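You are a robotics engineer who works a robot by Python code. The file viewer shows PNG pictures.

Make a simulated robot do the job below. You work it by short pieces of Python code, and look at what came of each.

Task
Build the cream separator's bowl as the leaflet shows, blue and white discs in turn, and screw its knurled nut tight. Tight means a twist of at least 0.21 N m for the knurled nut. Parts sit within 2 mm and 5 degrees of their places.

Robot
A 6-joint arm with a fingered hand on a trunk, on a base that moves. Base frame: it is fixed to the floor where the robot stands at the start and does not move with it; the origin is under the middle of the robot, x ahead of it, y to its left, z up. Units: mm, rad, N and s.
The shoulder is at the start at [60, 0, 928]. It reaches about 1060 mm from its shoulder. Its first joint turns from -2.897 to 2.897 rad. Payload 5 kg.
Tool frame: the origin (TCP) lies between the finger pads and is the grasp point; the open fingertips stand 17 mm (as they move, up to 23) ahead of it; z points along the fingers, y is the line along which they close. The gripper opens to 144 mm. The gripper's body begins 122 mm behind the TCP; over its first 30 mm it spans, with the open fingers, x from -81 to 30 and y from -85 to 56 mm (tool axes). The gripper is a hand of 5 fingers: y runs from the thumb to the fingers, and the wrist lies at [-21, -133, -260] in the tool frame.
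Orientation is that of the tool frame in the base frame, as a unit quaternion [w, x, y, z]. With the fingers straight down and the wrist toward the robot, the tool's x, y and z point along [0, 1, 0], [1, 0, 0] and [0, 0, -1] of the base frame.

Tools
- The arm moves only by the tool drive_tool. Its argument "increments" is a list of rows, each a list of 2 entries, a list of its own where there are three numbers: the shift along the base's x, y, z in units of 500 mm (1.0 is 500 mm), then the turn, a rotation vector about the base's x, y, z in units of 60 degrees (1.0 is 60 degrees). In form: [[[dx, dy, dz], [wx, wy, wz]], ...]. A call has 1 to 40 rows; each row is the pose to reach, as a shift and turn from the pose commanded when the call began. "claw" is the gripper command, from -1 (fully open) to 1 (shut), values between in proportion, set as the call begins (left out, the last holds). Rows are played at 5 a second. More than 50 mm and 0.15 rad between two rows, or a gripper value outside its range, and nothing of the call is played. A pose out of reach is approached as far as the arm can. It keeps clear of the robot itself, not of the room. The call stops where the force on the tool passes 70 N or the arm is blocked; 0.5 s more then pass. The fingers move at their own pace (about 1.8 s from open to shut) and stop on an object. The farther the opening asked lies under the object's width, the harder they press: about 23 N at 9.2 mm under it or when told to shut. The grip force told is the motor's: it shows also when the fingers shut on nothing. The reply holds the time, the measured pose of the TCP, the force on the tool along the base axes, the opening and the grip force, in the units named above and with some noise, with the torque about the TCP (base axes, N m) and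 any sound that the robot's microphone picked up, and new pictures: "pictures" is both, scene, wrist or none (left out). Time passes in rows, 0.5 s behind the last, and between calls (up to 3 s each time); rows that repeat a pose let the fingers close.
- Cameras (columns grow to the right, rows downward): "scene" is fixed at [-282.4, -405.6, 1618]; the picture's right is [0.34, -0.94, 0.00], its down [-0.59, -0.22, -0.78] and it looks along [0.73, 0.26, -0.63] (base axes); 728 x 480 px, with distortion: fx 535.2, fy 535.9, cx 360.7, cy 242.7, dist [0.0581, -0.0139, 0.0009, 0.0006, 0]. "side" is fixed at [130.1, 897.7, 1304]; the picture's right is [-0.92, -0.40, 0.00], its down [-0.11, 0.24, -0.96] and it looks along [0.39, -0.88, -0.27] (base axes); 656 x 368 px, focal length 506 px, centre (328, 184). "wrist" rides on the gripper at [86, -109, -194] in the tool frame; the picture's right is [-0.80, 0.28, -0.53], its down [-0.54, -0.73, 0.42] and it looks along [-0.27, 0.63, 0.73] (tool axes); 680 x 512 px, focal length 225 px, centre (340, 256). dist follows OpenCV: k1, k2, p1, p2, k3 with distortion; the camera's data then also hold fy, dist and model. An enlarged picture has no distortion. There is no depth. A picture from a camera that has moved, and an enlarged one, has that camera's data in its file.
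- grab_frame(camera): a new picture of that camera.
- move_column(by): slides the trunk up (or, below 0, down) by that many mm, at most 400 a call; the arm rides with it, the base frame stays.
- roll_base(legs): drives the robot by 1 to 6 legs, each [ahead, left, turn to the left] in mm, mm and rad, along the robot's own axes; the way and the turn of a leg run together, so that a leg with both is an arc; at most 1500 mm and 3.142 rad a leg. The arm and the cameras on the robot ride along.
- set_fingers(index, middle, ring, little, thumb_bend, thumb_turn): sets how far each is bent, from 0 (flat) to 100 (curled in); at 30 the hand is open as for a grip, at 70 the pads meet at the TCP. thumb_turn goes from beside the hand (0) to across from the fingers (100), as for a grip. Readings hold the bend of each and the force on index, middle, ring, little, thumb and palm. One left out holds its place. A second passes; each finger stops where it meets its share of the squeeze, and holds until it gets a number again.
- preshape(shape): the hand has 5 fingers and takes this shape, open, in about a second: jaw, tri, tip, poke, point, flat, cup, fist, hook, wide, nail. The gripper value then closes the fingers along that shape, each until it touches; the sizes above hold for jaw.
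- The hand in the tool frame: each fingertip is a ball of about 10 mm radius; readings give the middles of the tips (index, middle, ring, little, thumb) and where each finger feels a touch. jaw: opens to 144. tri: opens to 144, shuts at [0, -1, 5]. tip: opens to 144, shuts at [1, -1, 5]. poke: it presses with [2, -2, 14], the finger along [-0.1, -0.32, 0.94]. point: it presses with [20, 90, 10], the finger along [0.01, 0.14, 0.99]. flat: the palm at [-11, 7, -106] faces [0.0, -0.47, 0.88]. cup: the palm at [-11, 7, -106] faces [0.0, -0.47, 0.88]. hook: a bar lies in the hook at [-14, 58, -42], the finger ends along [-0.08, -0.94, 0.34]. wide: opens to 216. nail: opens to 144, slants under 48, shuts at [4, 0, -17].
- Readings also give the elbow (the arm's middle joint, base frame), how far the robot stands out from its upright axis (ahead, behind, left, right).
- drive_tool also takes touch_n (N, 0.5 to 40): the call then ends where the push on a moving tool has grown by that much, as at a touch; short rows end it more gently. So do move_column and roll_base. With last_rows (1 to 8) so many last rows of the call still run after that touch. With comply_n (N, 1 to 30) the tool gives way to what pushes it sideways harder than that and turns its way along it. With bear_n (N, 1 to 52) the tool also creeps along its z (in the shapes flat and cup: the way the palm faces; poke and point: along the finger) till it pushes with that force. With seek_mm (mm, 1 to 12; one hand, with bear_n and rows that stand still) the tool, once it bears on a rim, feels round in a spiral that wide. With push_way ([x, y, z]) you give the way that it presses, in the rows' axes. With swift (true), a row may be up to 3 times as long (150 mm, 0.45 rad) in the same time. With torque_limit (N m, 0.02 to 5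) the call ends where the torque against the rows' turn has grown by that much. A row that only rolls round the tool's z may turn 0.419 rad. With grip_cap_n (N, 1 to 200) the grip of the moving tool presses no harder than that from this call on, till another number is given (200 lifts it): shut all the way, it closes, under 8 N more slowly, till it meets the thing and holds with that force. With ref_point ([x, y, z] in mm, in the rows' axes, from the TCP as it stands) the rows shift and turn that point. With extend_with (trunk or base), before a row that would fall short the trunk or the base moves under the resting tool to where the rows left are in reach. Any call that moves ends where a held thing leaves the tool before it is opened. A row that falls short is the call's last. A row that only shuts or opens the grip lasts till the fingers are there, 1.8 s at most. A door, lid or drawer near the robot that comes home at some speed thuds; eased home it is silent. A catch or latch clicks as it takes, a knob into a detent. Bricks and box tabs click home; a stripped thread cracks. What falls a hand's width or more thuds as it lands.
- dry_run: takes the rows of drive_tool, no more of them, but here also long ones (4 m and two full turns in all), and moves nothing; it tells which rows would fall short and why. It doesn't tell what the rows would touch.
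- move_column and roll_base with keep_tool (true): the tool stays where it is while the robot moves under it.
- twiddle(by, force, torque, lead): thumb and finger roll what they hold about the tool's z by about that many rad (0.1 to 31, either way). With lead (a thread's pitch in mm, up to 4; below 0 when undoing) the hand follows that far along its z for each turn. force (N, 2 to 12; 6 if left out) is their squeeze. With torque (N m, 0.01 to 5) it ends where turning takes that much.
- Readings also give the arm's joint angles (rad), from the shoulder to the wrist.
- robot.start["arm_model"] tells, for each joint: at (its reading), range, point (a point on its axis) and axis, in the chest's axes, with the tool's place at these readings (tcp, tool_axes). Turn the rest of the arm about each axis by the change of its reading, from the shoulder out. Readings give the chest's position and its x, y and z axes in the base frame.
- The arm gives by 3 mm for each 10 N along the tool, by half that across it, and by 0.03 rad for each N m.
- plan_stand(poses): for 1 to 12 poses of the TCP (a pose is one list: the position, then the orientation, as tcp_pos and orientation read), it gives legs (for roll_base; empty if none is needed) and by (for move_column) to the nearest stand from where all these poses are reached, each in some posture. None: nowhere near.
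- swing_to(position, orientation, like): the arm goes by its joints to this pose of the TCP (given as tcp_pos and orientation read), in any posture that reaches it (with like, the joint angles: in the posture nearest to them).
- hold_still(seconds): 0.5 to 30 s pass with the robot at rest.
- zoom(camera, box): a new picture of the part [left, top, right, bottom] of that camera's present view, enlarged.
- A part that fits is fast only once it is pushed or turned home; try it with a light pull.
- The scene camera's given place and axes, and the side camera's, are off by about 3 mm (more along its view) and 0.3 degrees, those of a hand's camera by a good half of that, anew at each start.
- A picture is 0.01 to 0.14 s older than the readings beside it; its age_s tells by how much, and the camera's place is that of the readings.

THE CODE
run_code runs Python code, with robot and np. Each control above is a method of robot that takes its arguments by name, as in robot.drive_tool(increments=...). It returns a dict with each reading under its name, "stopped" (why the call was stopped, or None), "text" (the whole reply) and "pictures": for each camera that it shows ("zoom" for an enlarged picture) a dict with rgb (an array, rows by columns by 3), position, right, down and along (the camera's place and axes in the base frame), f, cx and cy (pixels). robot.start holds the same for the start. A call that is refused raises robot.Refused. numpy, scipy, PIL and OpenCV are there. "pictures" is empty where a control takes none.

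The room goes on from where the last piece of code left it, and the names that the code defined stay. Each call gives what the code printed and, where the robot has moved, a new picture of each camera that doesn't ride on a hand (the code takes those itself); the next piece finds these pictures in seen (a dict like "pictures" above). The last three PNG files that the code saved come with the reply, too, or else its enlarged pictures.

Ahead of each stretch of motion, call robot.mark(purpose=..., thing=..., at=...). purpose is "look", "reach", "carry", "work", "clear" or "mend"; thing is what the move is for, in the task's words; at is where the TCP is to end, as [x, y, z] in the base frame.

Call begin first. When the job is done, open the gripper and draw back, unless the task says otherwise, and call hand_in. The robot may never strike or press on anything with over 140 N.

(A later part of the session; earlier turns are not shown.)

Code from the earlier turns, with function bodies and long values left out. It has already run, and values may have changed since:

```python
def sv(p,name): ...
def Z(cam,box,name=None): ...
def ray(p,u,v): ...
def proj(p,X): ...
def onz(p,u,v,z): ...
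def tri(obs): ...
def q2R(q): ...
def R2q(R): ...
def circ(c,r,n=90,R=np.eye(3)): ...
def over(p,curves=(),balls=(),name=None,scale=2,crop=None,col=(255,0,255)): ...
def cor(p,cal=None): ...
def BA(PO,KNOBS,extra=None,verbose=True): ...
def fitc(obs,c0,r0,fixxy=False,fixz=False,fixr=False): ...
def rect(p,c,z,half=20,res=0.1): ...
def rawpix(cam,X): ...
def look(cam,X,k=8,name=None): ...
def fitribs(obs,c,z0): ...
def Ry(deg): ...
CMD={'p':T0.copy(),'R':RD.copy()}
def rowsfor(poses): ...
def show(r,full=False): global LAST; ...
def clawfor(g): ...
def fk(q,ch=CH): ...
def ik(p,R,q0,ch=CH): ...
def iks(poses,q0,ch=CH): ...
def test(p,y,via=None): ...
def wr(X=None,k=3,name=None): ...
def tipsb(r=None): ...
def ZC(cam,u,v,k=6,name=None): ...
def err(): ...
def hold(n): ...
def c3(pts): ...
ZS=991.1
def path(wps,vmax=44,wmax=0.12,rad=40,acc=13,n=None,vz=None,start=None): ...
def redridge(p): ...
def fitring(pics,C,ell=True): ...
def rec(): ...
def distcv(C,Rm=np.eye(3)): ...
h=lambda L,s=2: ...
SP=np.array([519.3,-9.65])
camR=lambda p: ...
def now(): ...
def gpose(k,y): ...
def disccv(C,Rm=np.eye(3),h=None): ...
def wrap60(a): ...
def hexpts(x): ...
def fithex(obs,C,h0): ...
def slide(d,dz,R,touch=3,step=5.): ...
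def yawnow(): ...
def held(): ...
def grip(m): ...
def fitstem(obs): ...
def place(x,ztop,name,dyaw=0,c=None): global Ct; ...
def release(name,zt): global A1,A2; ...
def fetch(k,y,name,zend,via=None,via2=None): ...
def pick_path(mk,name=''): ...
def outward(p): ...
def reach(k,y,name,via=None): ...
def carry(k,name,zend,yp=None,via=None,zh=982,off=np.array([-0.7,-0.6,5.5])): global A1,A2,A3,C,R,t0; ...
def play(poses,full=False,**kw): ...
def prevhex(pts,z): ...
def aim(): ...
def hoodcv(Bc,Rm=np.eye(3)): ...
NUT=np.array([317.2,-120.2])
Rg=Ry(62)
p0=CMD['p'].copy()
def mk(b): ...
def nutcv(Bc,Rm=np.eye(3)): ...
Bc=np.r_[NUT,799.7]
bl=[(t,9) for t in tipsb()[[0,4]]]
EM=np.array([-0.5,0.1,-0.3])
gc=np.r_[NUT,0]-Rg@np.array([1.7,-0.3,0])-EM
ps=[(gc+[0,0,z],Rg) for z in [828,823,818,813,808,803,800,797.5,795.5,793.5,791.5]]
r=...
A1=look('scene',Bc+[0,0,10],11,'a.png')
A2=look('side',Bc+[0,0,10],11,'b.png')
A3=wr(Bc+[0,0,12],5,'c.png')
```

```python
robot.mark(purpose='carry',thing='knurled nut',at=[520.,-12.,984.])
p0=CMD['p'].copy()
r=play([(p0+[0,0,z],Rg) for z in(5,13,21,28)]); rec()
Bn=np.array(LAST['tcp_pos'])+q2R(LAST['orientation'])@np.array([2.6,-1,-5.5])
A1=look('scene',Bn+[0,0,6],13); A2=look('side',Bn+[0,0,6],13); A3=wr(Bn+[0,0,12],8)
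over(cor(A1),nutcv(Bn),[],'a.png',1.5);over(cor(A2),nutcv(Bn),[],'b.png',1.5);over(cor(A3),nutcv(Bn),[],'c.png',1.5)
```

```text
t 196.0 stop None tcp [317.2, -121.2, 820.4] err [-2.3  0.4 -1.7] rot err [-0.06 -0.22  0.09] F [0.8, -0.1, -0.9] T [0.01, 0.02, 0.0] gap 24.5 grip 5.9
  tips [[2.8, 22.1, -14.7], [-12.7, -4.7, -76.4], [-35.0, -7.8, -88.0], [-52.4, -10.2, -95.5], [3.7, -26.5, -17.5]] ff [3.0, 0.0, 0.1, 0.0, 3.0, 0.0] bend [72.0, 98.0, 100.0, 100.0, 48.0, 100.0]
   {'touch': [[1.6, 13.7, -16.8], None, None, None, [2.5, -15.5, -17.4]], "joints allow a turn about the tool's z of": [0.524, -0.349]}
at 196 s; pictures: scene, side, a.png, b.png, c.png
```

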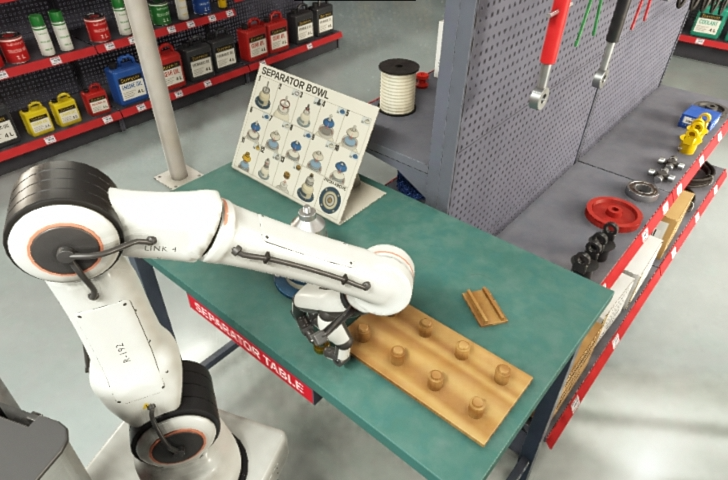

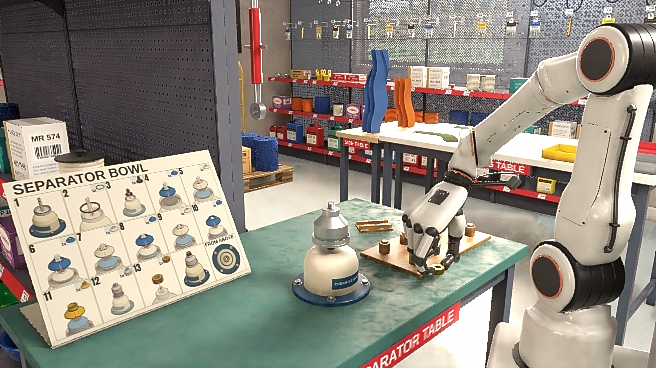

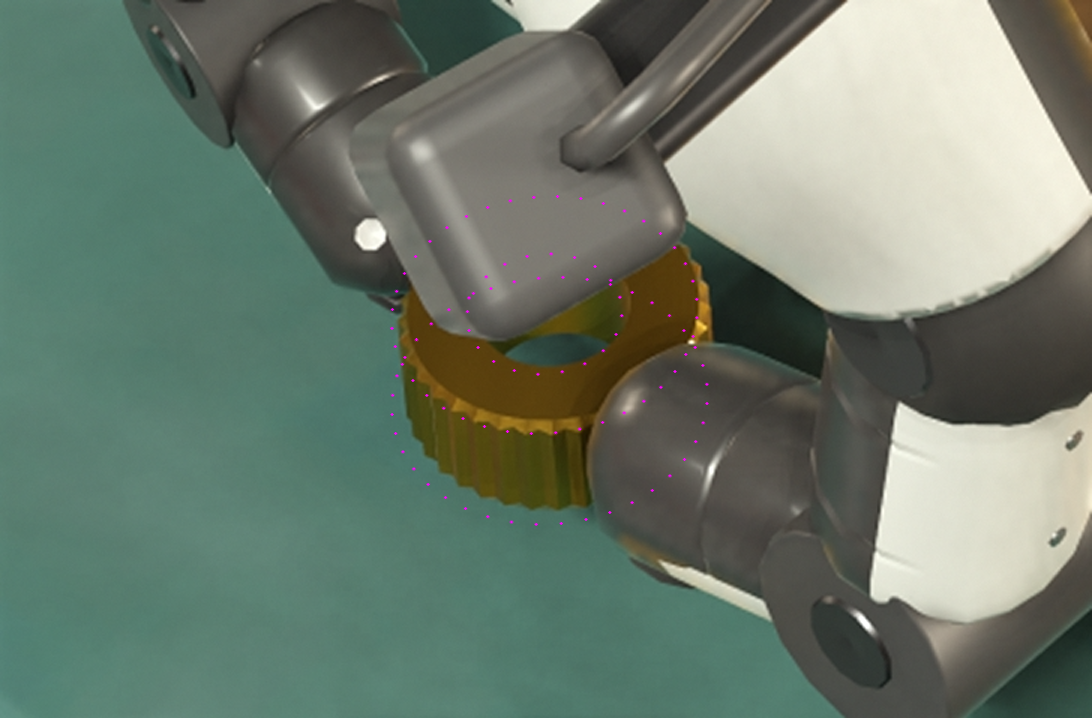

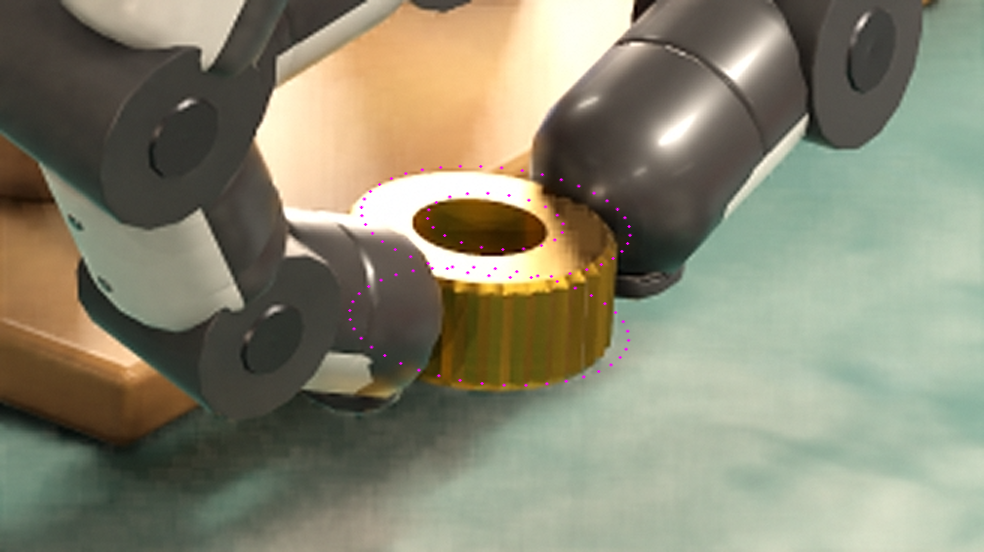

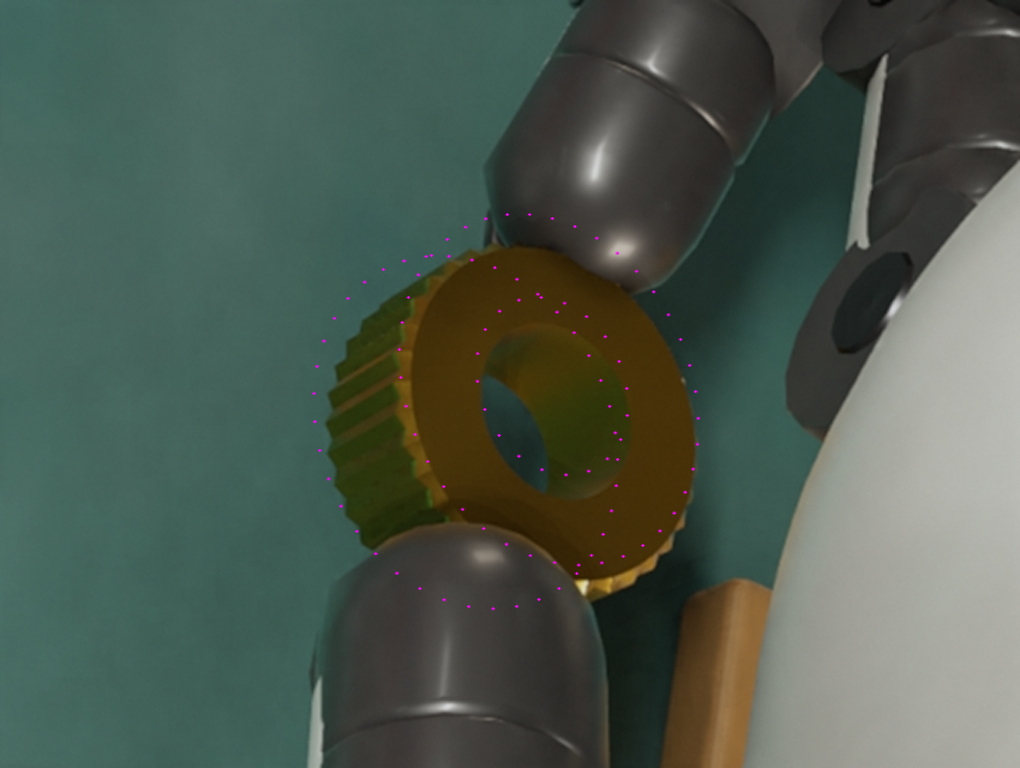

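```python
EM=np.array([-1.2,0.3,-1.0]); off=np.array([2.0,-1.2,-5.5]); R=Ry(-10)
tgt=np.r_[SP,ZS+6]-R@off-EM; p0=CMD['p'].copy()
def mk(b):
    v=np.array([445,-80.]); v=v+outward(v)*b
    return path([(p0+[0,0,70],Rg),(np.r_[v,1008],Ry(35)),(np.r_[tgt[:2],1020],R),(tgt,R)],rad=[45,70,20],vz=10,vmax=38,wmax=0.11,acc=10)
ps=pick_path(mk)
r=play(ps); rec()
Bn=np.array(LAST['tcp_pos'])+q2R(LAST['orientation'])@off; print(Bn)
A1=look('scene',Bn+[0,0,0],14); A2=look('side',Bn+[0,0,0],13); A3=wr(Bn+[0,0,6],8)
over(cor(A1),nutcv(Bn),[],'a.png',2);over(cor(A2),nutcv(Bn),[],'b.png',2);over(cor(A3),nutcv(Bn),[],'c.png',1.5)
```

```text
bow 0 rows 20 min q2 -0.39 max q4 2.36
t 200.4 stop None tcp [520.7, -12.2, 991.9] err [-0.63 -0.07 -0.7 ] rot err [-0.09 -0.07 -0.07] F [0.7, 0.2, -1.4] T [-0.02, -0.01, -0.02] gap 23.4 grip 2.7
  tips [[2.8, 20.9, -15.0], [-11.4, -5.3, -78.0], [-35.0, -7.8, -88.0], [-52.4, -10.2, -95.5], [3.0, -26.3, -17.4]] ff [3.2, 0.1, 0.0, 0.1, 3.2, 0.1] bend [72.0, 98.0, 100.0, 100.0, 48.0, 100.0]
   {'touch': [[1.8, 13.3, -15.4], None, None, None, [1.1, -16.5, -17.3]], "joints allow a turn about the tool's z of": [2.269, -2.094]}
[519.86 -10.01 997.4 ]
at 200 s; pictures: scene, side, a.png, b.png, c.png
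```

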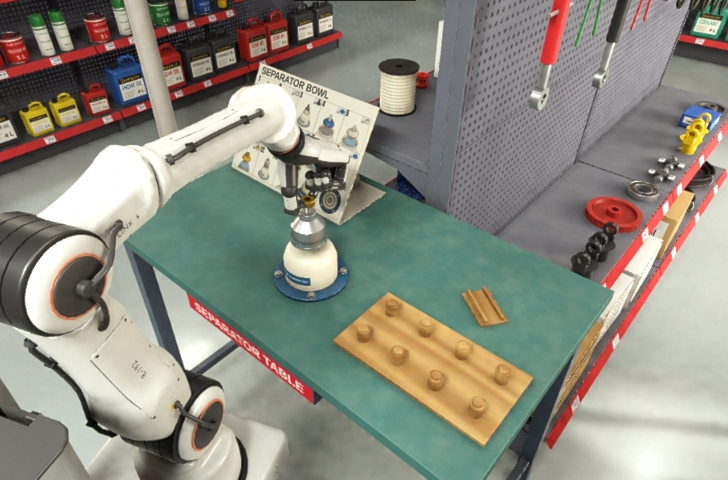

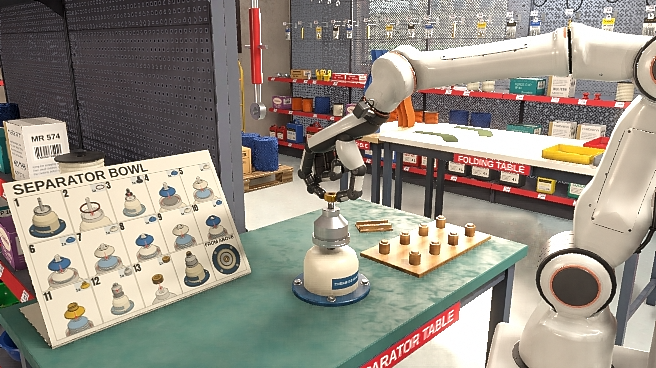

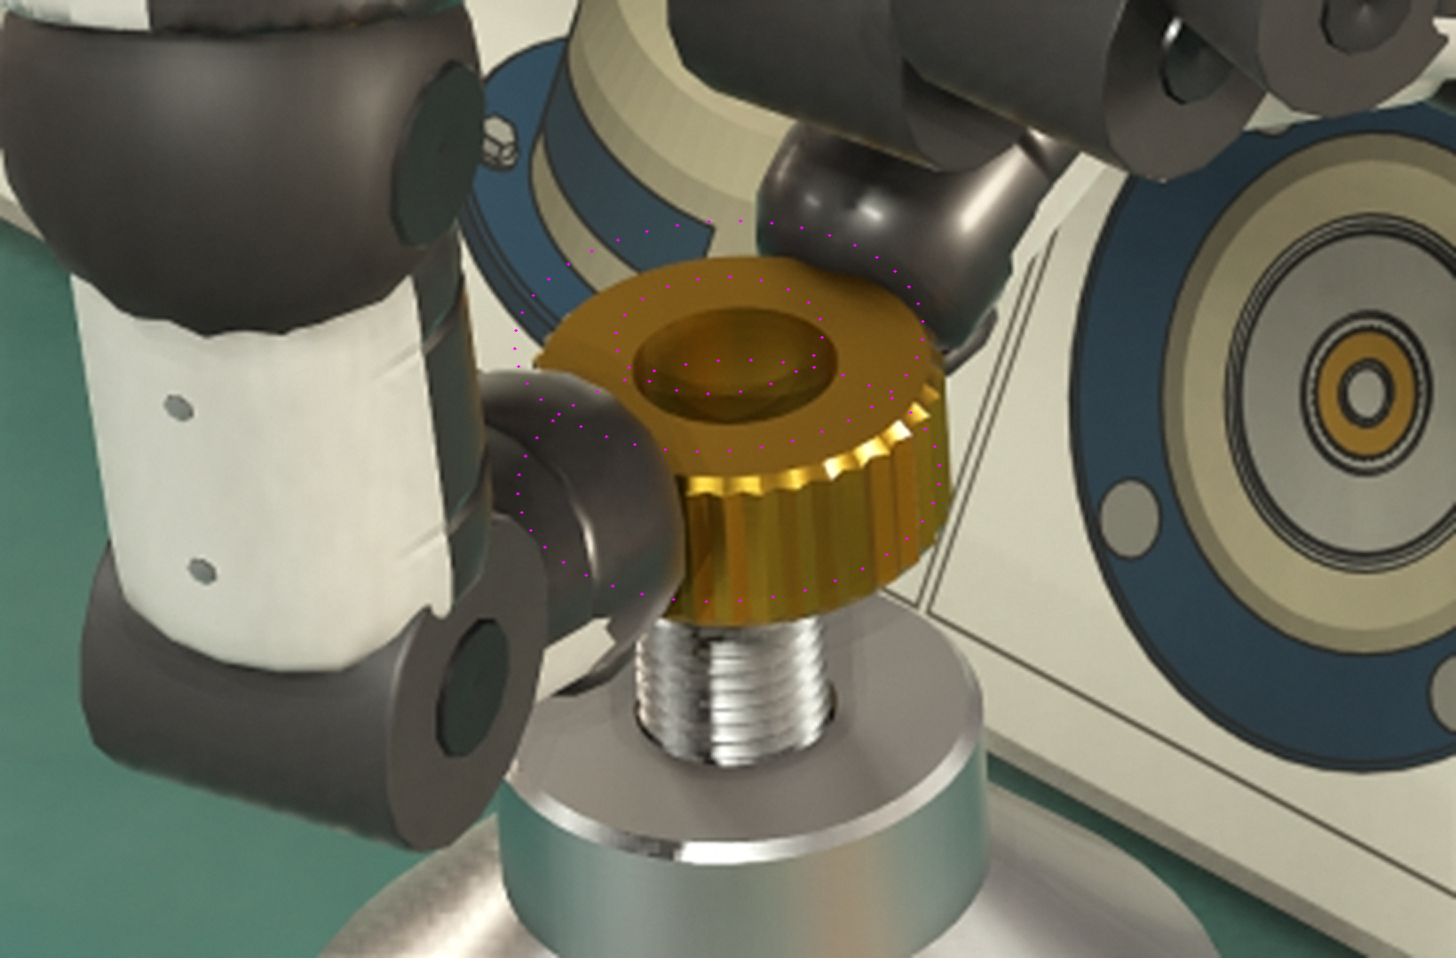

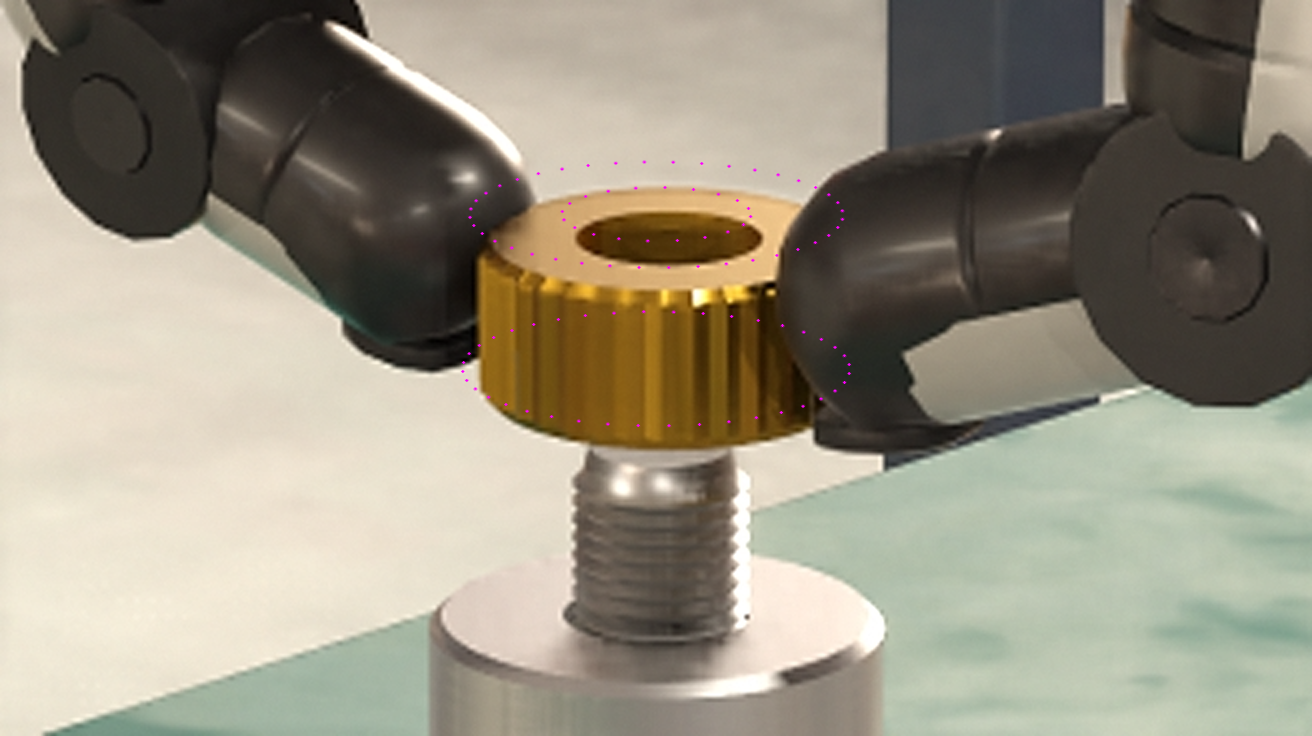

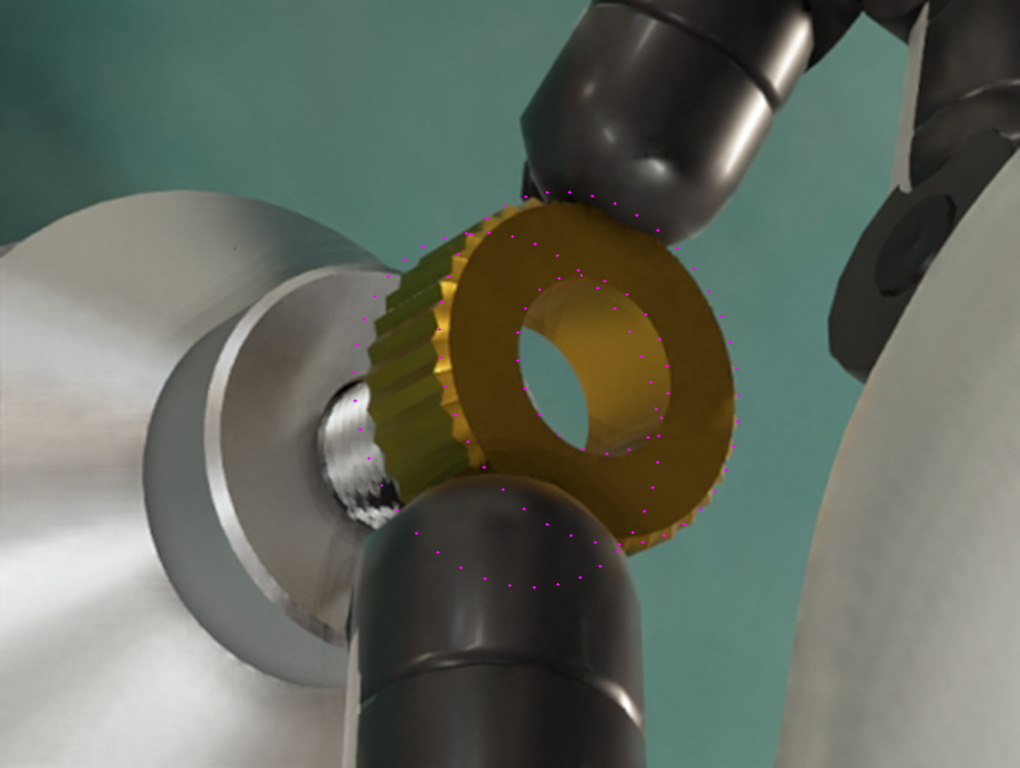

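```python
c,rr,e=fitc([(A1,h([(633,368),(837,362),(735,307),(735,424)])),(A2,h([(577,238),(763,238),(670,212),(670,264)]))],Bn+[0,0,11],7.4); print(c,rr,e)
d=np.r_[SP-c[:2],0]; p0=CMD['p'].copy(); t0=now()[0]; print(d)
ps=[(p0+d*(0.7 if i==0 else 1)+[0,0,-z],R) for i,z in enumerate([1.5,3,4.5,6,7.5,9,10.5,12])]
r=play(ps,touch_n=2); rec()
Bn=c-[0,0,12.6]+now()[0]-t0; print('nut bottom',Bn)
A1=look('scene',np.r_[SP,992],14); A2=look('side',np.r_[SP,992],13)
over(cor(A1),nutcv(Bn),[],'a.png',1.5);over(cor(A2),nutcv(Bn),[],'b.png',1.5)
```

```text
[ 519.34  -11.32 1007.88] 7.31 0.1
[-0.04  1.67  0.  ]
t 202.3 stop None tcp [520.9, -9.7, 980.5] err [-0.39  0.76 -0.1 ] rot err [-0.09 -0.07 -0.07] F [0.5, -1.2, 1.2] T [0.03, 0.0, 0.02] gap 23.3 grip 2.7
  tips [[2.8, 20.9, -15.0], [-12.5, -4.3, -76.0], [-35.8, -8.2, -87.5], [-52.1, -10.2, -94.4], [3.4, -24.7, -18.7]] ff [3.1, 0.0, 0.0, 0.0, 2.9, 0.0] bend [72.0, 97.0, 99.0, 100.0, 48.0, 100.0]
   {'touch': [[0.2, 14.8, -15.0], None, None, None, [1.4, -16.0, -16.7]], "joints allow a turn about the tool's z of": [2.443, -2.094]}
nut bottom [518.91  -7.97 983.08]
at 202 s; pictures: scene, side, a.png, b.png
```

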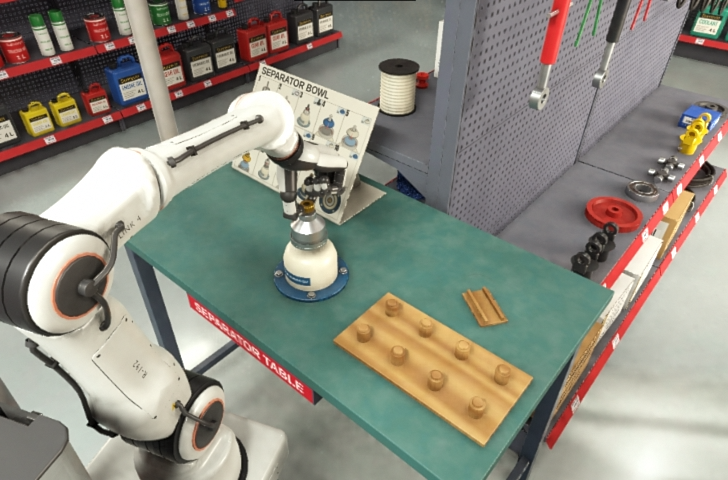

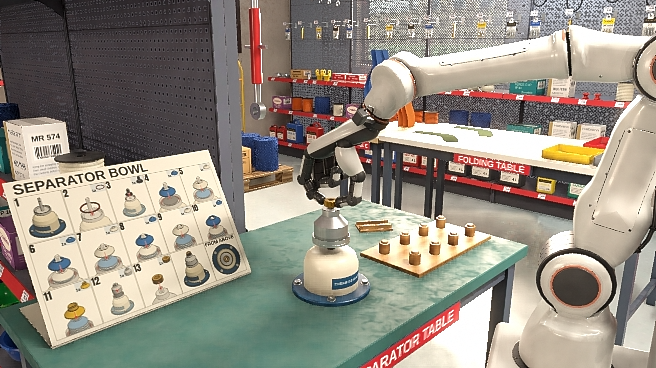

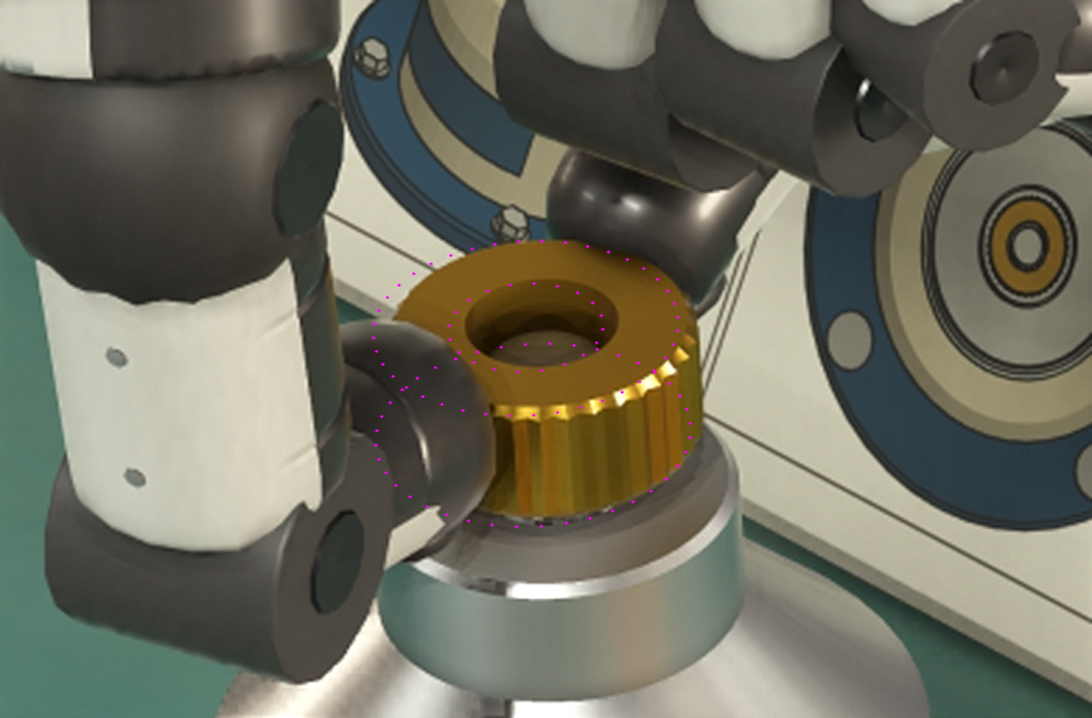

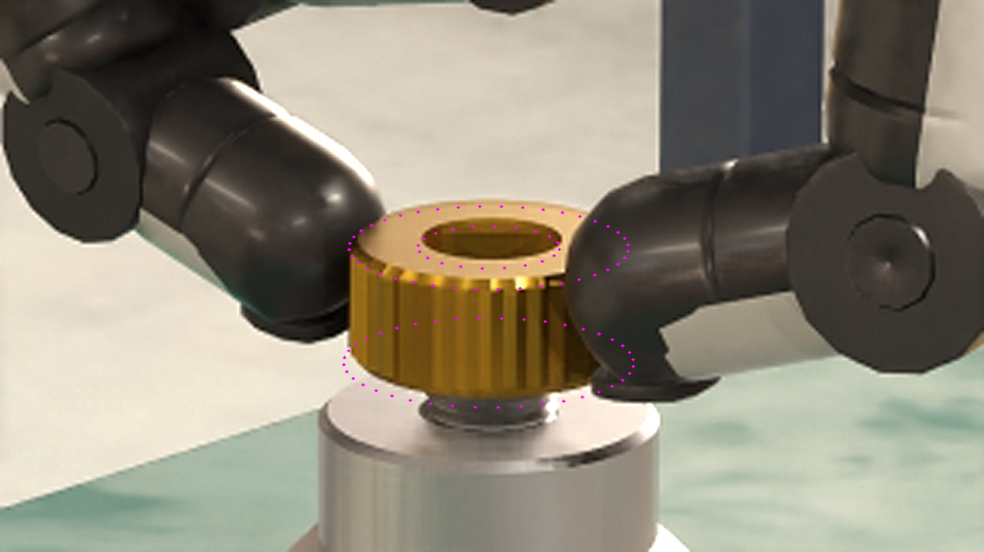

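```python
robot.mark(purpose='work',thing='knurled nut',at=[520.9,-9.7,974.])
def nutlook(zb,names=('a.png','b.png')):
    global A1,A2
    A1=look('scene',np.r_[SP,988],14); A2=look('side',np.r_[SP,988],13)
    over(cor(A1),nutcv(np.r_[SP,zb]),[],names[0],1.5);over(cor(A2),nutcv(np.r_[SP,zb]),[],names[1],1.5)
r=robot.twiddle(by=6.3,force=6,torque=0.28,lead=1.5); show(r,True)
nutlook(982.3)
```

```text
t 224.7 stop None tcp [520.6, -10.3, 978.4] err [-0.69  0.16 -2.2 ] rot err [-0.09 -0.07 -0.07] F [0.4, -0.4, -0.5] T [0.01, -0.01, 0.02] gap 31.0 grip 0.2
  tips [[8.4, 25.5, -15.2], [-12.1, -4.1, -65.0], [-35.1, -9.1, -76.8], [-52.0, -10.8, -87.3], [-2.8, -29.4, -17.5]] ff [0.1, 0.1, 0.0, 0.1, 0.1, 0.0] bend [71.0, 92.0, 94.0, 96.0, 48.0, 100.0]
   {'fingers rolled': 6.266, 'strokes': 11}
time: 224.7
tcp_pos: [520.6, -10.3, 978.4]
orientation: [0.001, 0.766, 0.642, 0.0]
contact_force: [0.4, -0.4, -0.5]
torque: [0.01, -0.01, 0.02]
finger_gap: 31.0
grip_force: 0.2
shape: nail
bend: [71.0, 92.0, 94.0, 96.0, 48.0, 100.0]
finger forces: [0.1, 0.1, 0.0, 0.1, 0.1, 0.0]
fingertips: [[8.4, 25.5, -15.2], [-12.1, -4.1, -65.0], [-35.1, -9.1, -76.8], [-52.0, -10.8, -87.3], [-2.8, -29.4, -17.5]]
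joint angles: [0.024, -0.354, 0.0, 2.105, -0.361, 0.876, -0.014]
elbow: [-24.9, 2.6, 1272.0]
trunk travel left (down, up): [-337.0, 253.0]
robot x, y, heading: [-1.1, -0.5, 0.0]
stands out: [606.0, 319.0, 319.0, 319.0]
chest position: [-0.0, -0.6, 927.8]
chest axes: [[1.0, 0.0, -0.0003], [0.0, 1.0, -0.0004], [0.0003, 0.0004, 1.0]]
fingers rolled: 6.266
strokes: 11
at 225 s; pictures: scene, side, a.png, b.png
```

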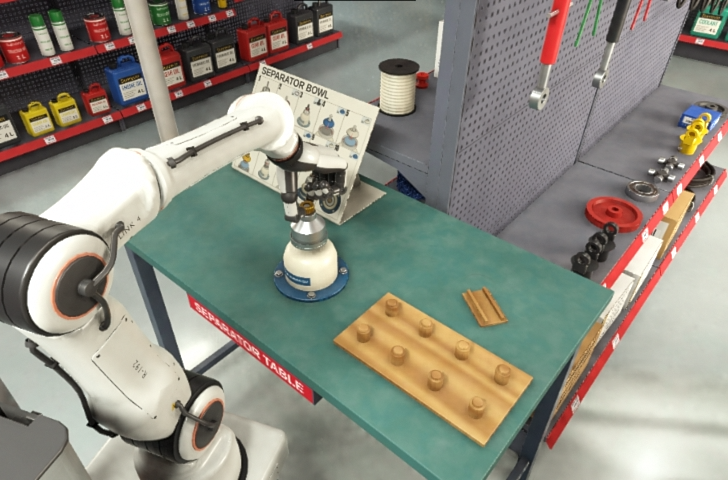

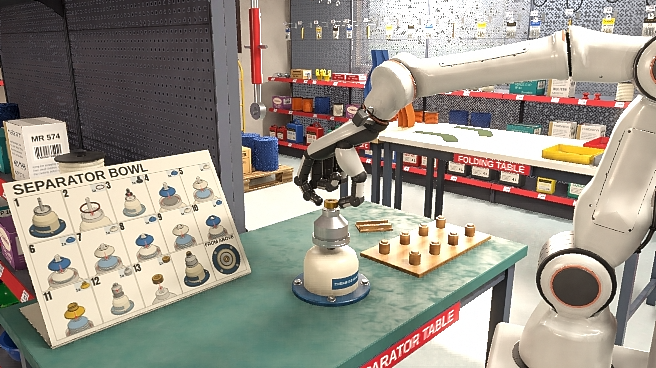

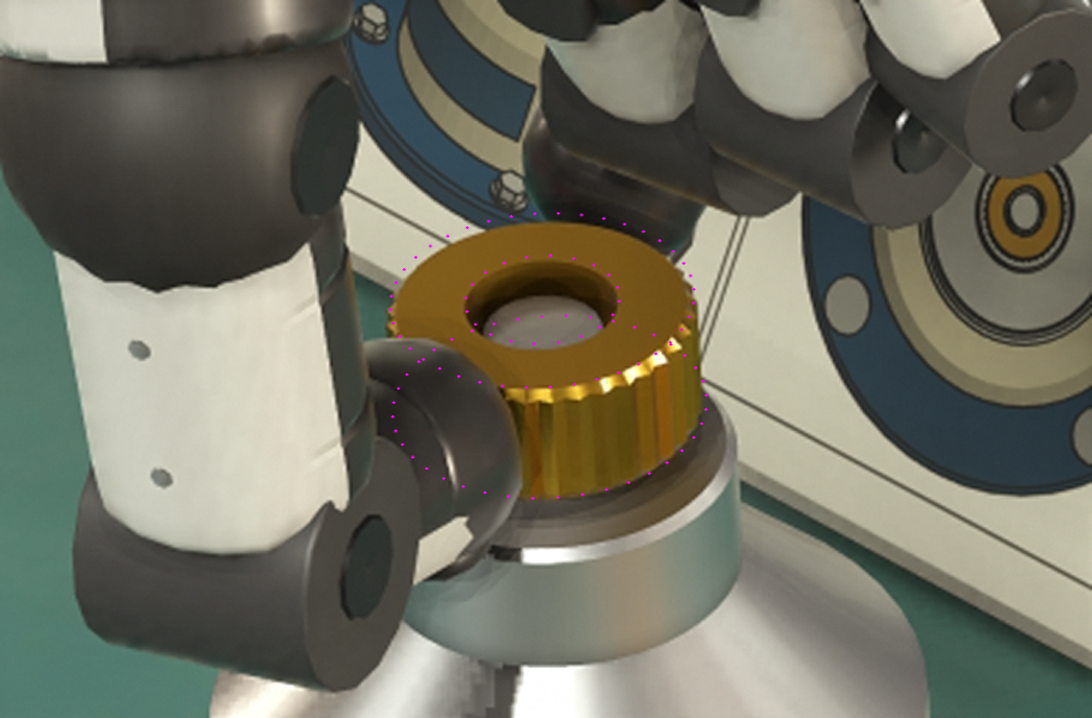

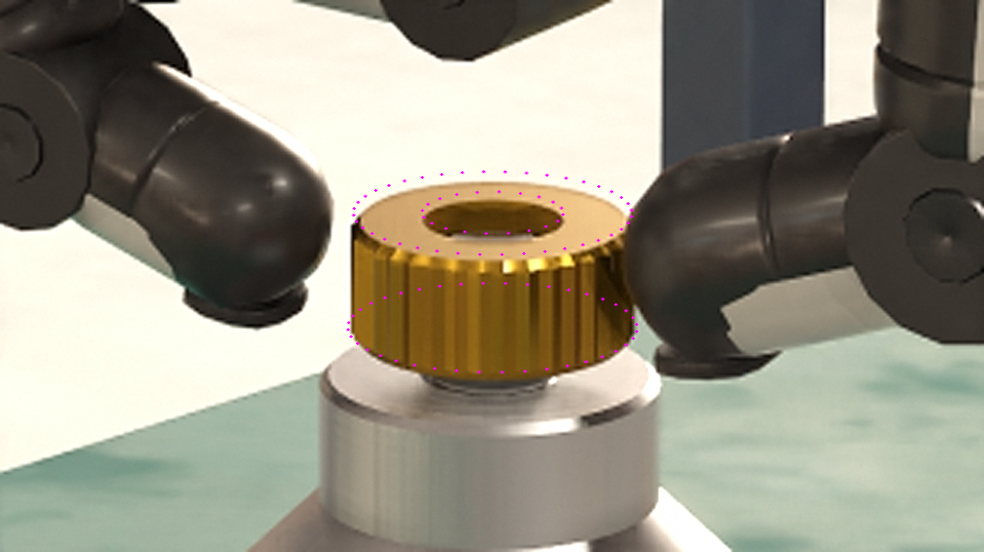

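```python
def nuttop(s_pts,d_pts): return fitc([(A1,h(s_pts,1.5)),(A2,h(d_pts,1.5))],np.r_[SP,992],7.4)
print(nuttop([(466,306),(618,303),(542,260),(542,349)],[(425,219),(564,219),(494,200),(494,238)]))
CMD['p']=np.array(LAST['tcp_pos'])-EM
r=play([(CMD['p']+[0,0,-1.2],R)])
r=robot.twiddle(by=13,force=6,torque=0.28,lead=1.75); show(r,True)
nutlook(977.8)
```

```text
(array([519.14,  -9.62, 994.33]), np.float64(7.3), 0.12)
t 225.2 stop None tcp [520.6, -9.6, 976.8] err [-1.2  1.  -1.4] rot err [-0.09 -0.07 -0.07] F [-0.4, -0.5, -0.3] T [-0.04, 0.03, 0.0] gap 34.4 grip 0.0
  tips [[2.6, 27.8, -16.6], [-12.2, -4.6, -67.5], [-35.1, -10.1, -78.0], [-51.7, -10.8, -87.8], [2.5, -28.7, -17.9]] ff [0.0, 0.0, 0.0, 0.1, 0.0, 0.0] bend [71.0, 93.0, 95.0, 96.0, 48.0, 100.0]
   {"joints allow a turn about the tool's z of": [2.443, -2.094]}
t 311.4 stop the twist at the wrist rose to the torque asked for tcp [525.1, -8.2, 972.9] err [ 3.3  2.4 -5.3] rot err [-0.76 -1.1  41.74] F [-0.5, 0.8, -0.3] T [-0.04, -0.01, 0.02] gap 44.9 grip 0.2
  tips [[2.2, 33.0, -16.1], [-12.2, -4.6, -67.5], [-35.1, -10.5, -79.6], [-50.6, -11.5, -88.3], [2.1, -35.0, -17.3]] ff [0.0, 0.0, 0.1, 0.0, 0.0, 0.0] bend [67.0, 93.0, 95.0, 96.0, 48.0, 100.0]
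   {'fingers rolled': 12.898, 'strokes': 22}
time: 311.4
tcp_pos: [525.1, -8.2, 972.9]
orientation: [0.011, 0.487, 0.874, 0.003]
contact_force: [-0.5, 0.8, -0.3]
torque: [-0.04, -0.01, 0.02]
finger_gap: 44.9
grip_force: 0.2
shape: nail
bend: [67.0, 93.0, 95.0, 96.0, 48.0, 100.0]
finger forces: [0.0, 0.0, 0.1, 0.0, 0.0, 0.0]
fingertips: [[2.2, 33.0, -16.1], [-12.2, -4.6, -67.5], [-35.1, -10.5, -79.6], [-50.6, -11.5, -88.3], [2.1, -35.0, -17.3]]
joint angles: [0.264, -0.227, 0.0, 2.012, 0.276, 1.1, -1.367]
elbow: [18.5, 10.6, 1278.4]
trunk travel left (down, up): [-337.0, 253.0]
robot x, y, heading: [-1.1, -0.5, 0.0]
stands out: [603.0, 319.0, 319.0, 319.0]
chest position: [0.2, -0.8, 927.8]
chest axes: [[1.0, 0.0, -0.0006], [0.0, 1.0, -0.0002], [0.0006, 0.0002, 1.0]]
fingers rolled: 12.898
strokes: 22
stopped: the twist at the wrist rose to the torque asked for
at 311 s; pictures: scene, side, a.png, b.png
```

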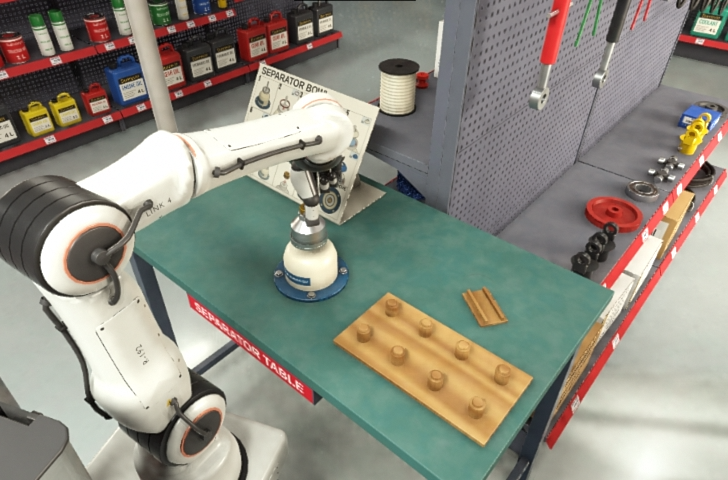

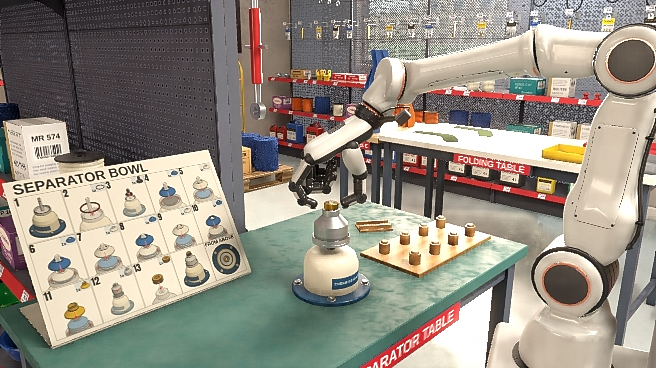

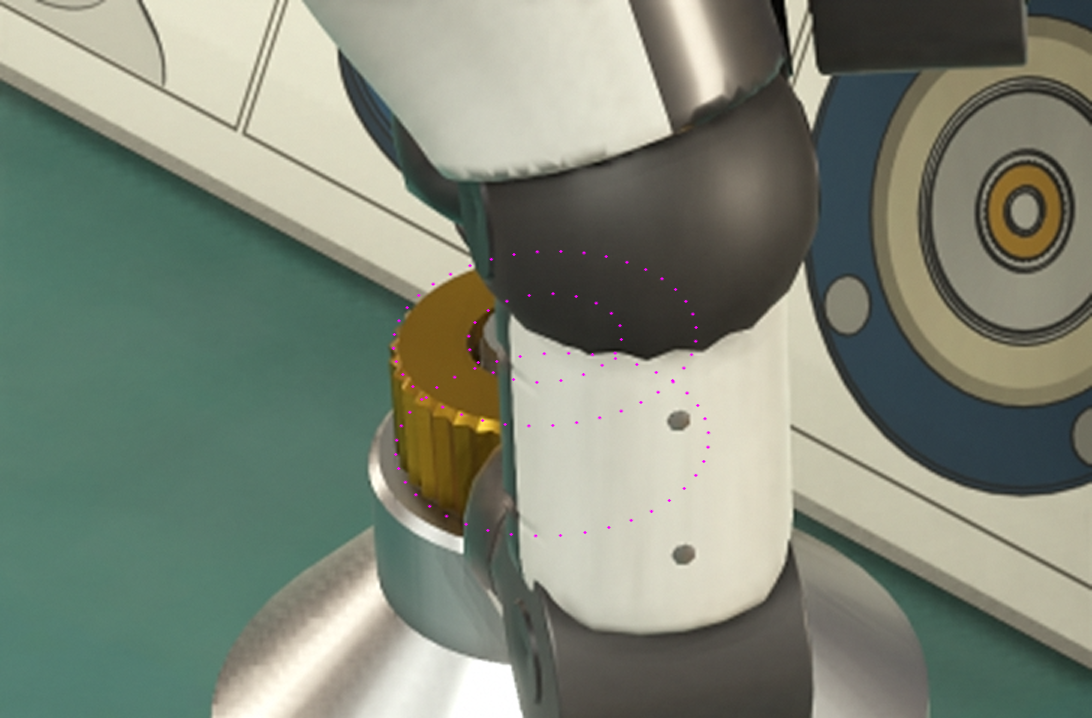

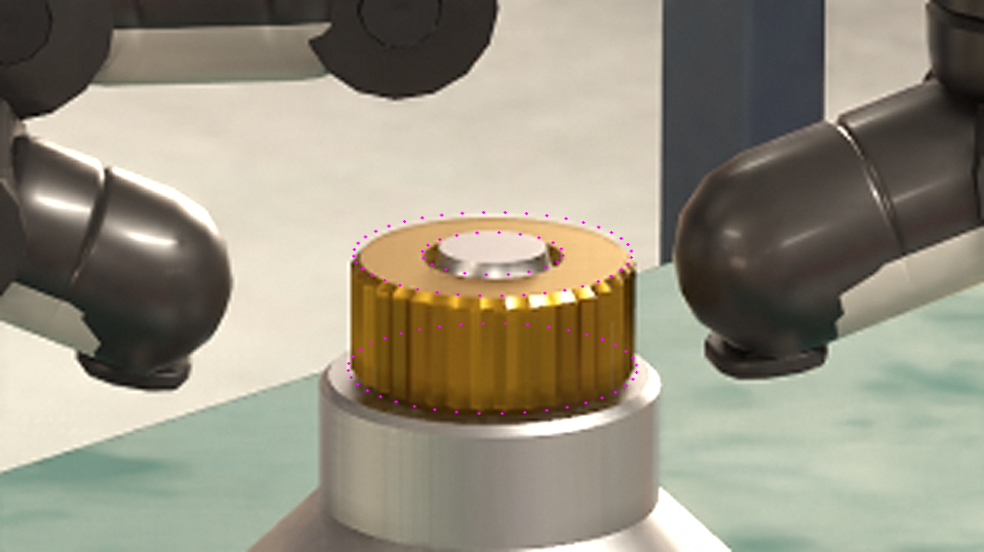

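```python
CMD['R']=q2R(LAST['orientation']); U,_,Vt=np.linalg.svd(CMD['R']); CMD['R']=U@Vt; CMD['p']=np.array(LAST['tcp_pos'])-EM
A2=look('side',np.r_[SP,981],20); over(cor(A2),[circ(np.r_[SP,976.9],17.15,60),circ(np.r_[SP,976.9],15.2,60)],[],'a.png',2)
A3=wr(np.r_[SP,983],8,'b.png')
A1=look('scene',np.r_[SP,950],7); over(cor(A1),hoodcv(np.r_[SP,915.0])[1:3],[],'c.png',1.5)
print(yawnow(),now())
```

```text
31.753614719859087 (array([524.31,  -8.59, 972.58]), array([[-0.52,  0.85,  0.03],
       [ 0.85,  0.52, -0.01],
       [-0.02,  0.02, -1.  ]]))
at 311 s; pictures: a.png, b.png, c.png
```

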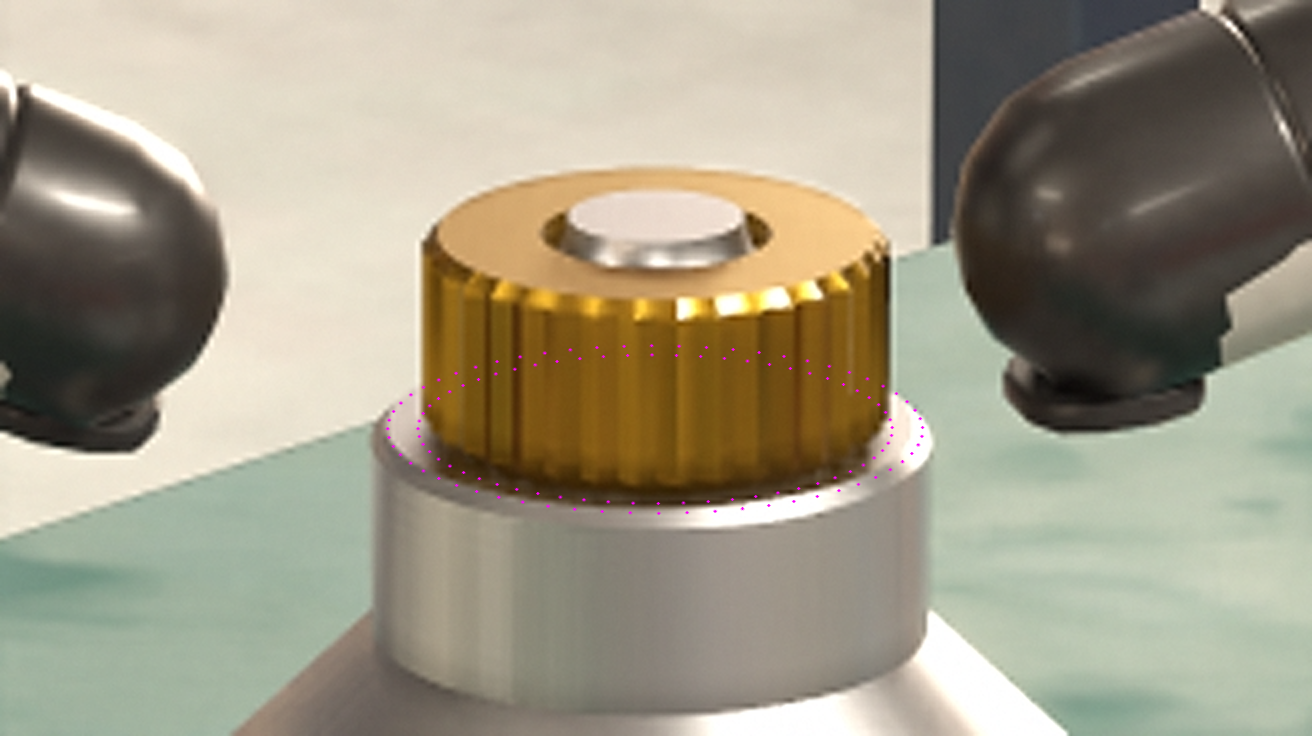

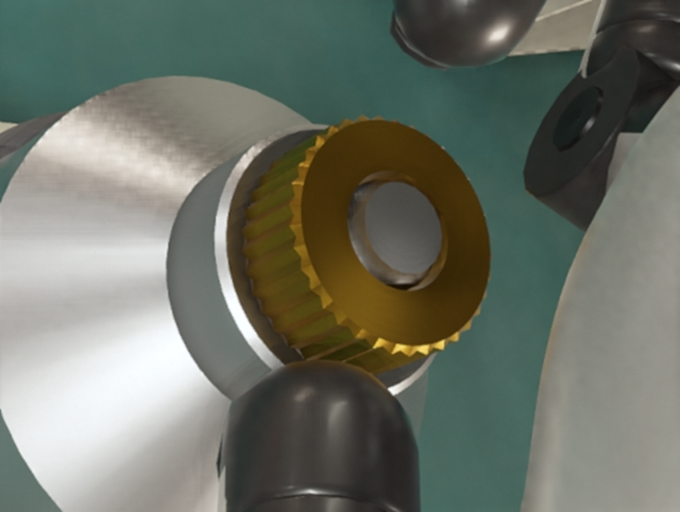

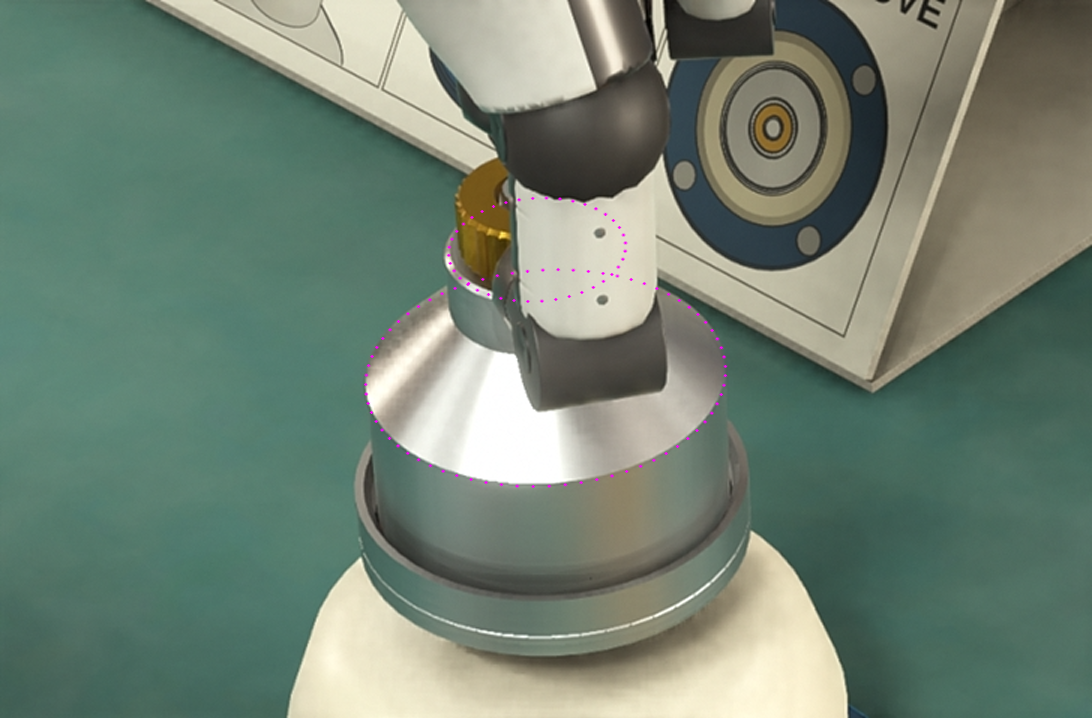

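```python
Rn=Ry(31.75); g=np.r_[SP,972.6]-Rn@np.array([2.4,-0.6,0])
robot.mark(purpose='work',thing='knurled nut',at=list(map(float,g)))
gc=g-EM
r=play([((CMD['p']+gc)/2,Rn),(gc,Rn)]); print(np.array(LAST['tcp_pos'])-g)
r=play(hold(1),claw=1,grip_cap_n=16)
print(tipsb()[[0,4]])
K0=look('side',np.r_[SP,984],16,'a.png'); K0w=wr(np.r_[SP,985],8,'b.png')
```

```text
t 312.1 stop None tcp [518.8, -10.4, 974.1] err [-3.47  1.28  0.5 ] rot err [ 0.01  0.26 -0.32] F [0.1, 0.3, -0.1] T [-0.01, 0.0, 0.0] gap 44.9 grip 0.1
  tips [[2.2, 33.0, -16.1], [-12.2, -4.6, -67.5], [-35.1, -10.5, -79.6], [-50.6, -11.5, -88.3], [2.1, -35.0, -17.3]] ff [0.0, 0.0, 0.0, 0.1, 0.0, 0.1] bend [67.0, 93.0, 95.0, 96.0, 48.0, 100.0]
   {"joints allow a turn about the tool's z of": [3.142, -1.396]}
[-2.27  0.98  1.5 ]
t 313.6 stop None tcp [519.1, -10.1, 972.7] err [-3.17  1.58 -0.9 ] rot err [-0.09  0.31 -0.32] F [3.2, 0.9, -0.6] T [-0.02, 0.01, -0.02] gap 25.5 grip 14.3
  tips [[4.2, 22.4, -16.0], [-12.2, -6.3, -70.9], [-35.3, -10.1, -81.9], [-51.0, -11.5, -90.6], [2.7, -23.4, -18.8]] ff [8.9, 0.0, 0.1, 0.0, 5.7, 0.0] bend [72.0, 95.0, 97.0, 98.0, 48.0, 100.0]
   {'mean force': [0.57, 0.39, 0.16], 'touch': [[2.4, 15.4, -15.8], None, None, None, [1.2, -14.9, -18.6]], "joints allow a turn about the tool's z of": [3.142, -1.396]}
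[[536.11   5.19 988.58]
 [497.83 -19.97 991.63]]
at 314 s; pictures: scene, side, a.png, b.png
```

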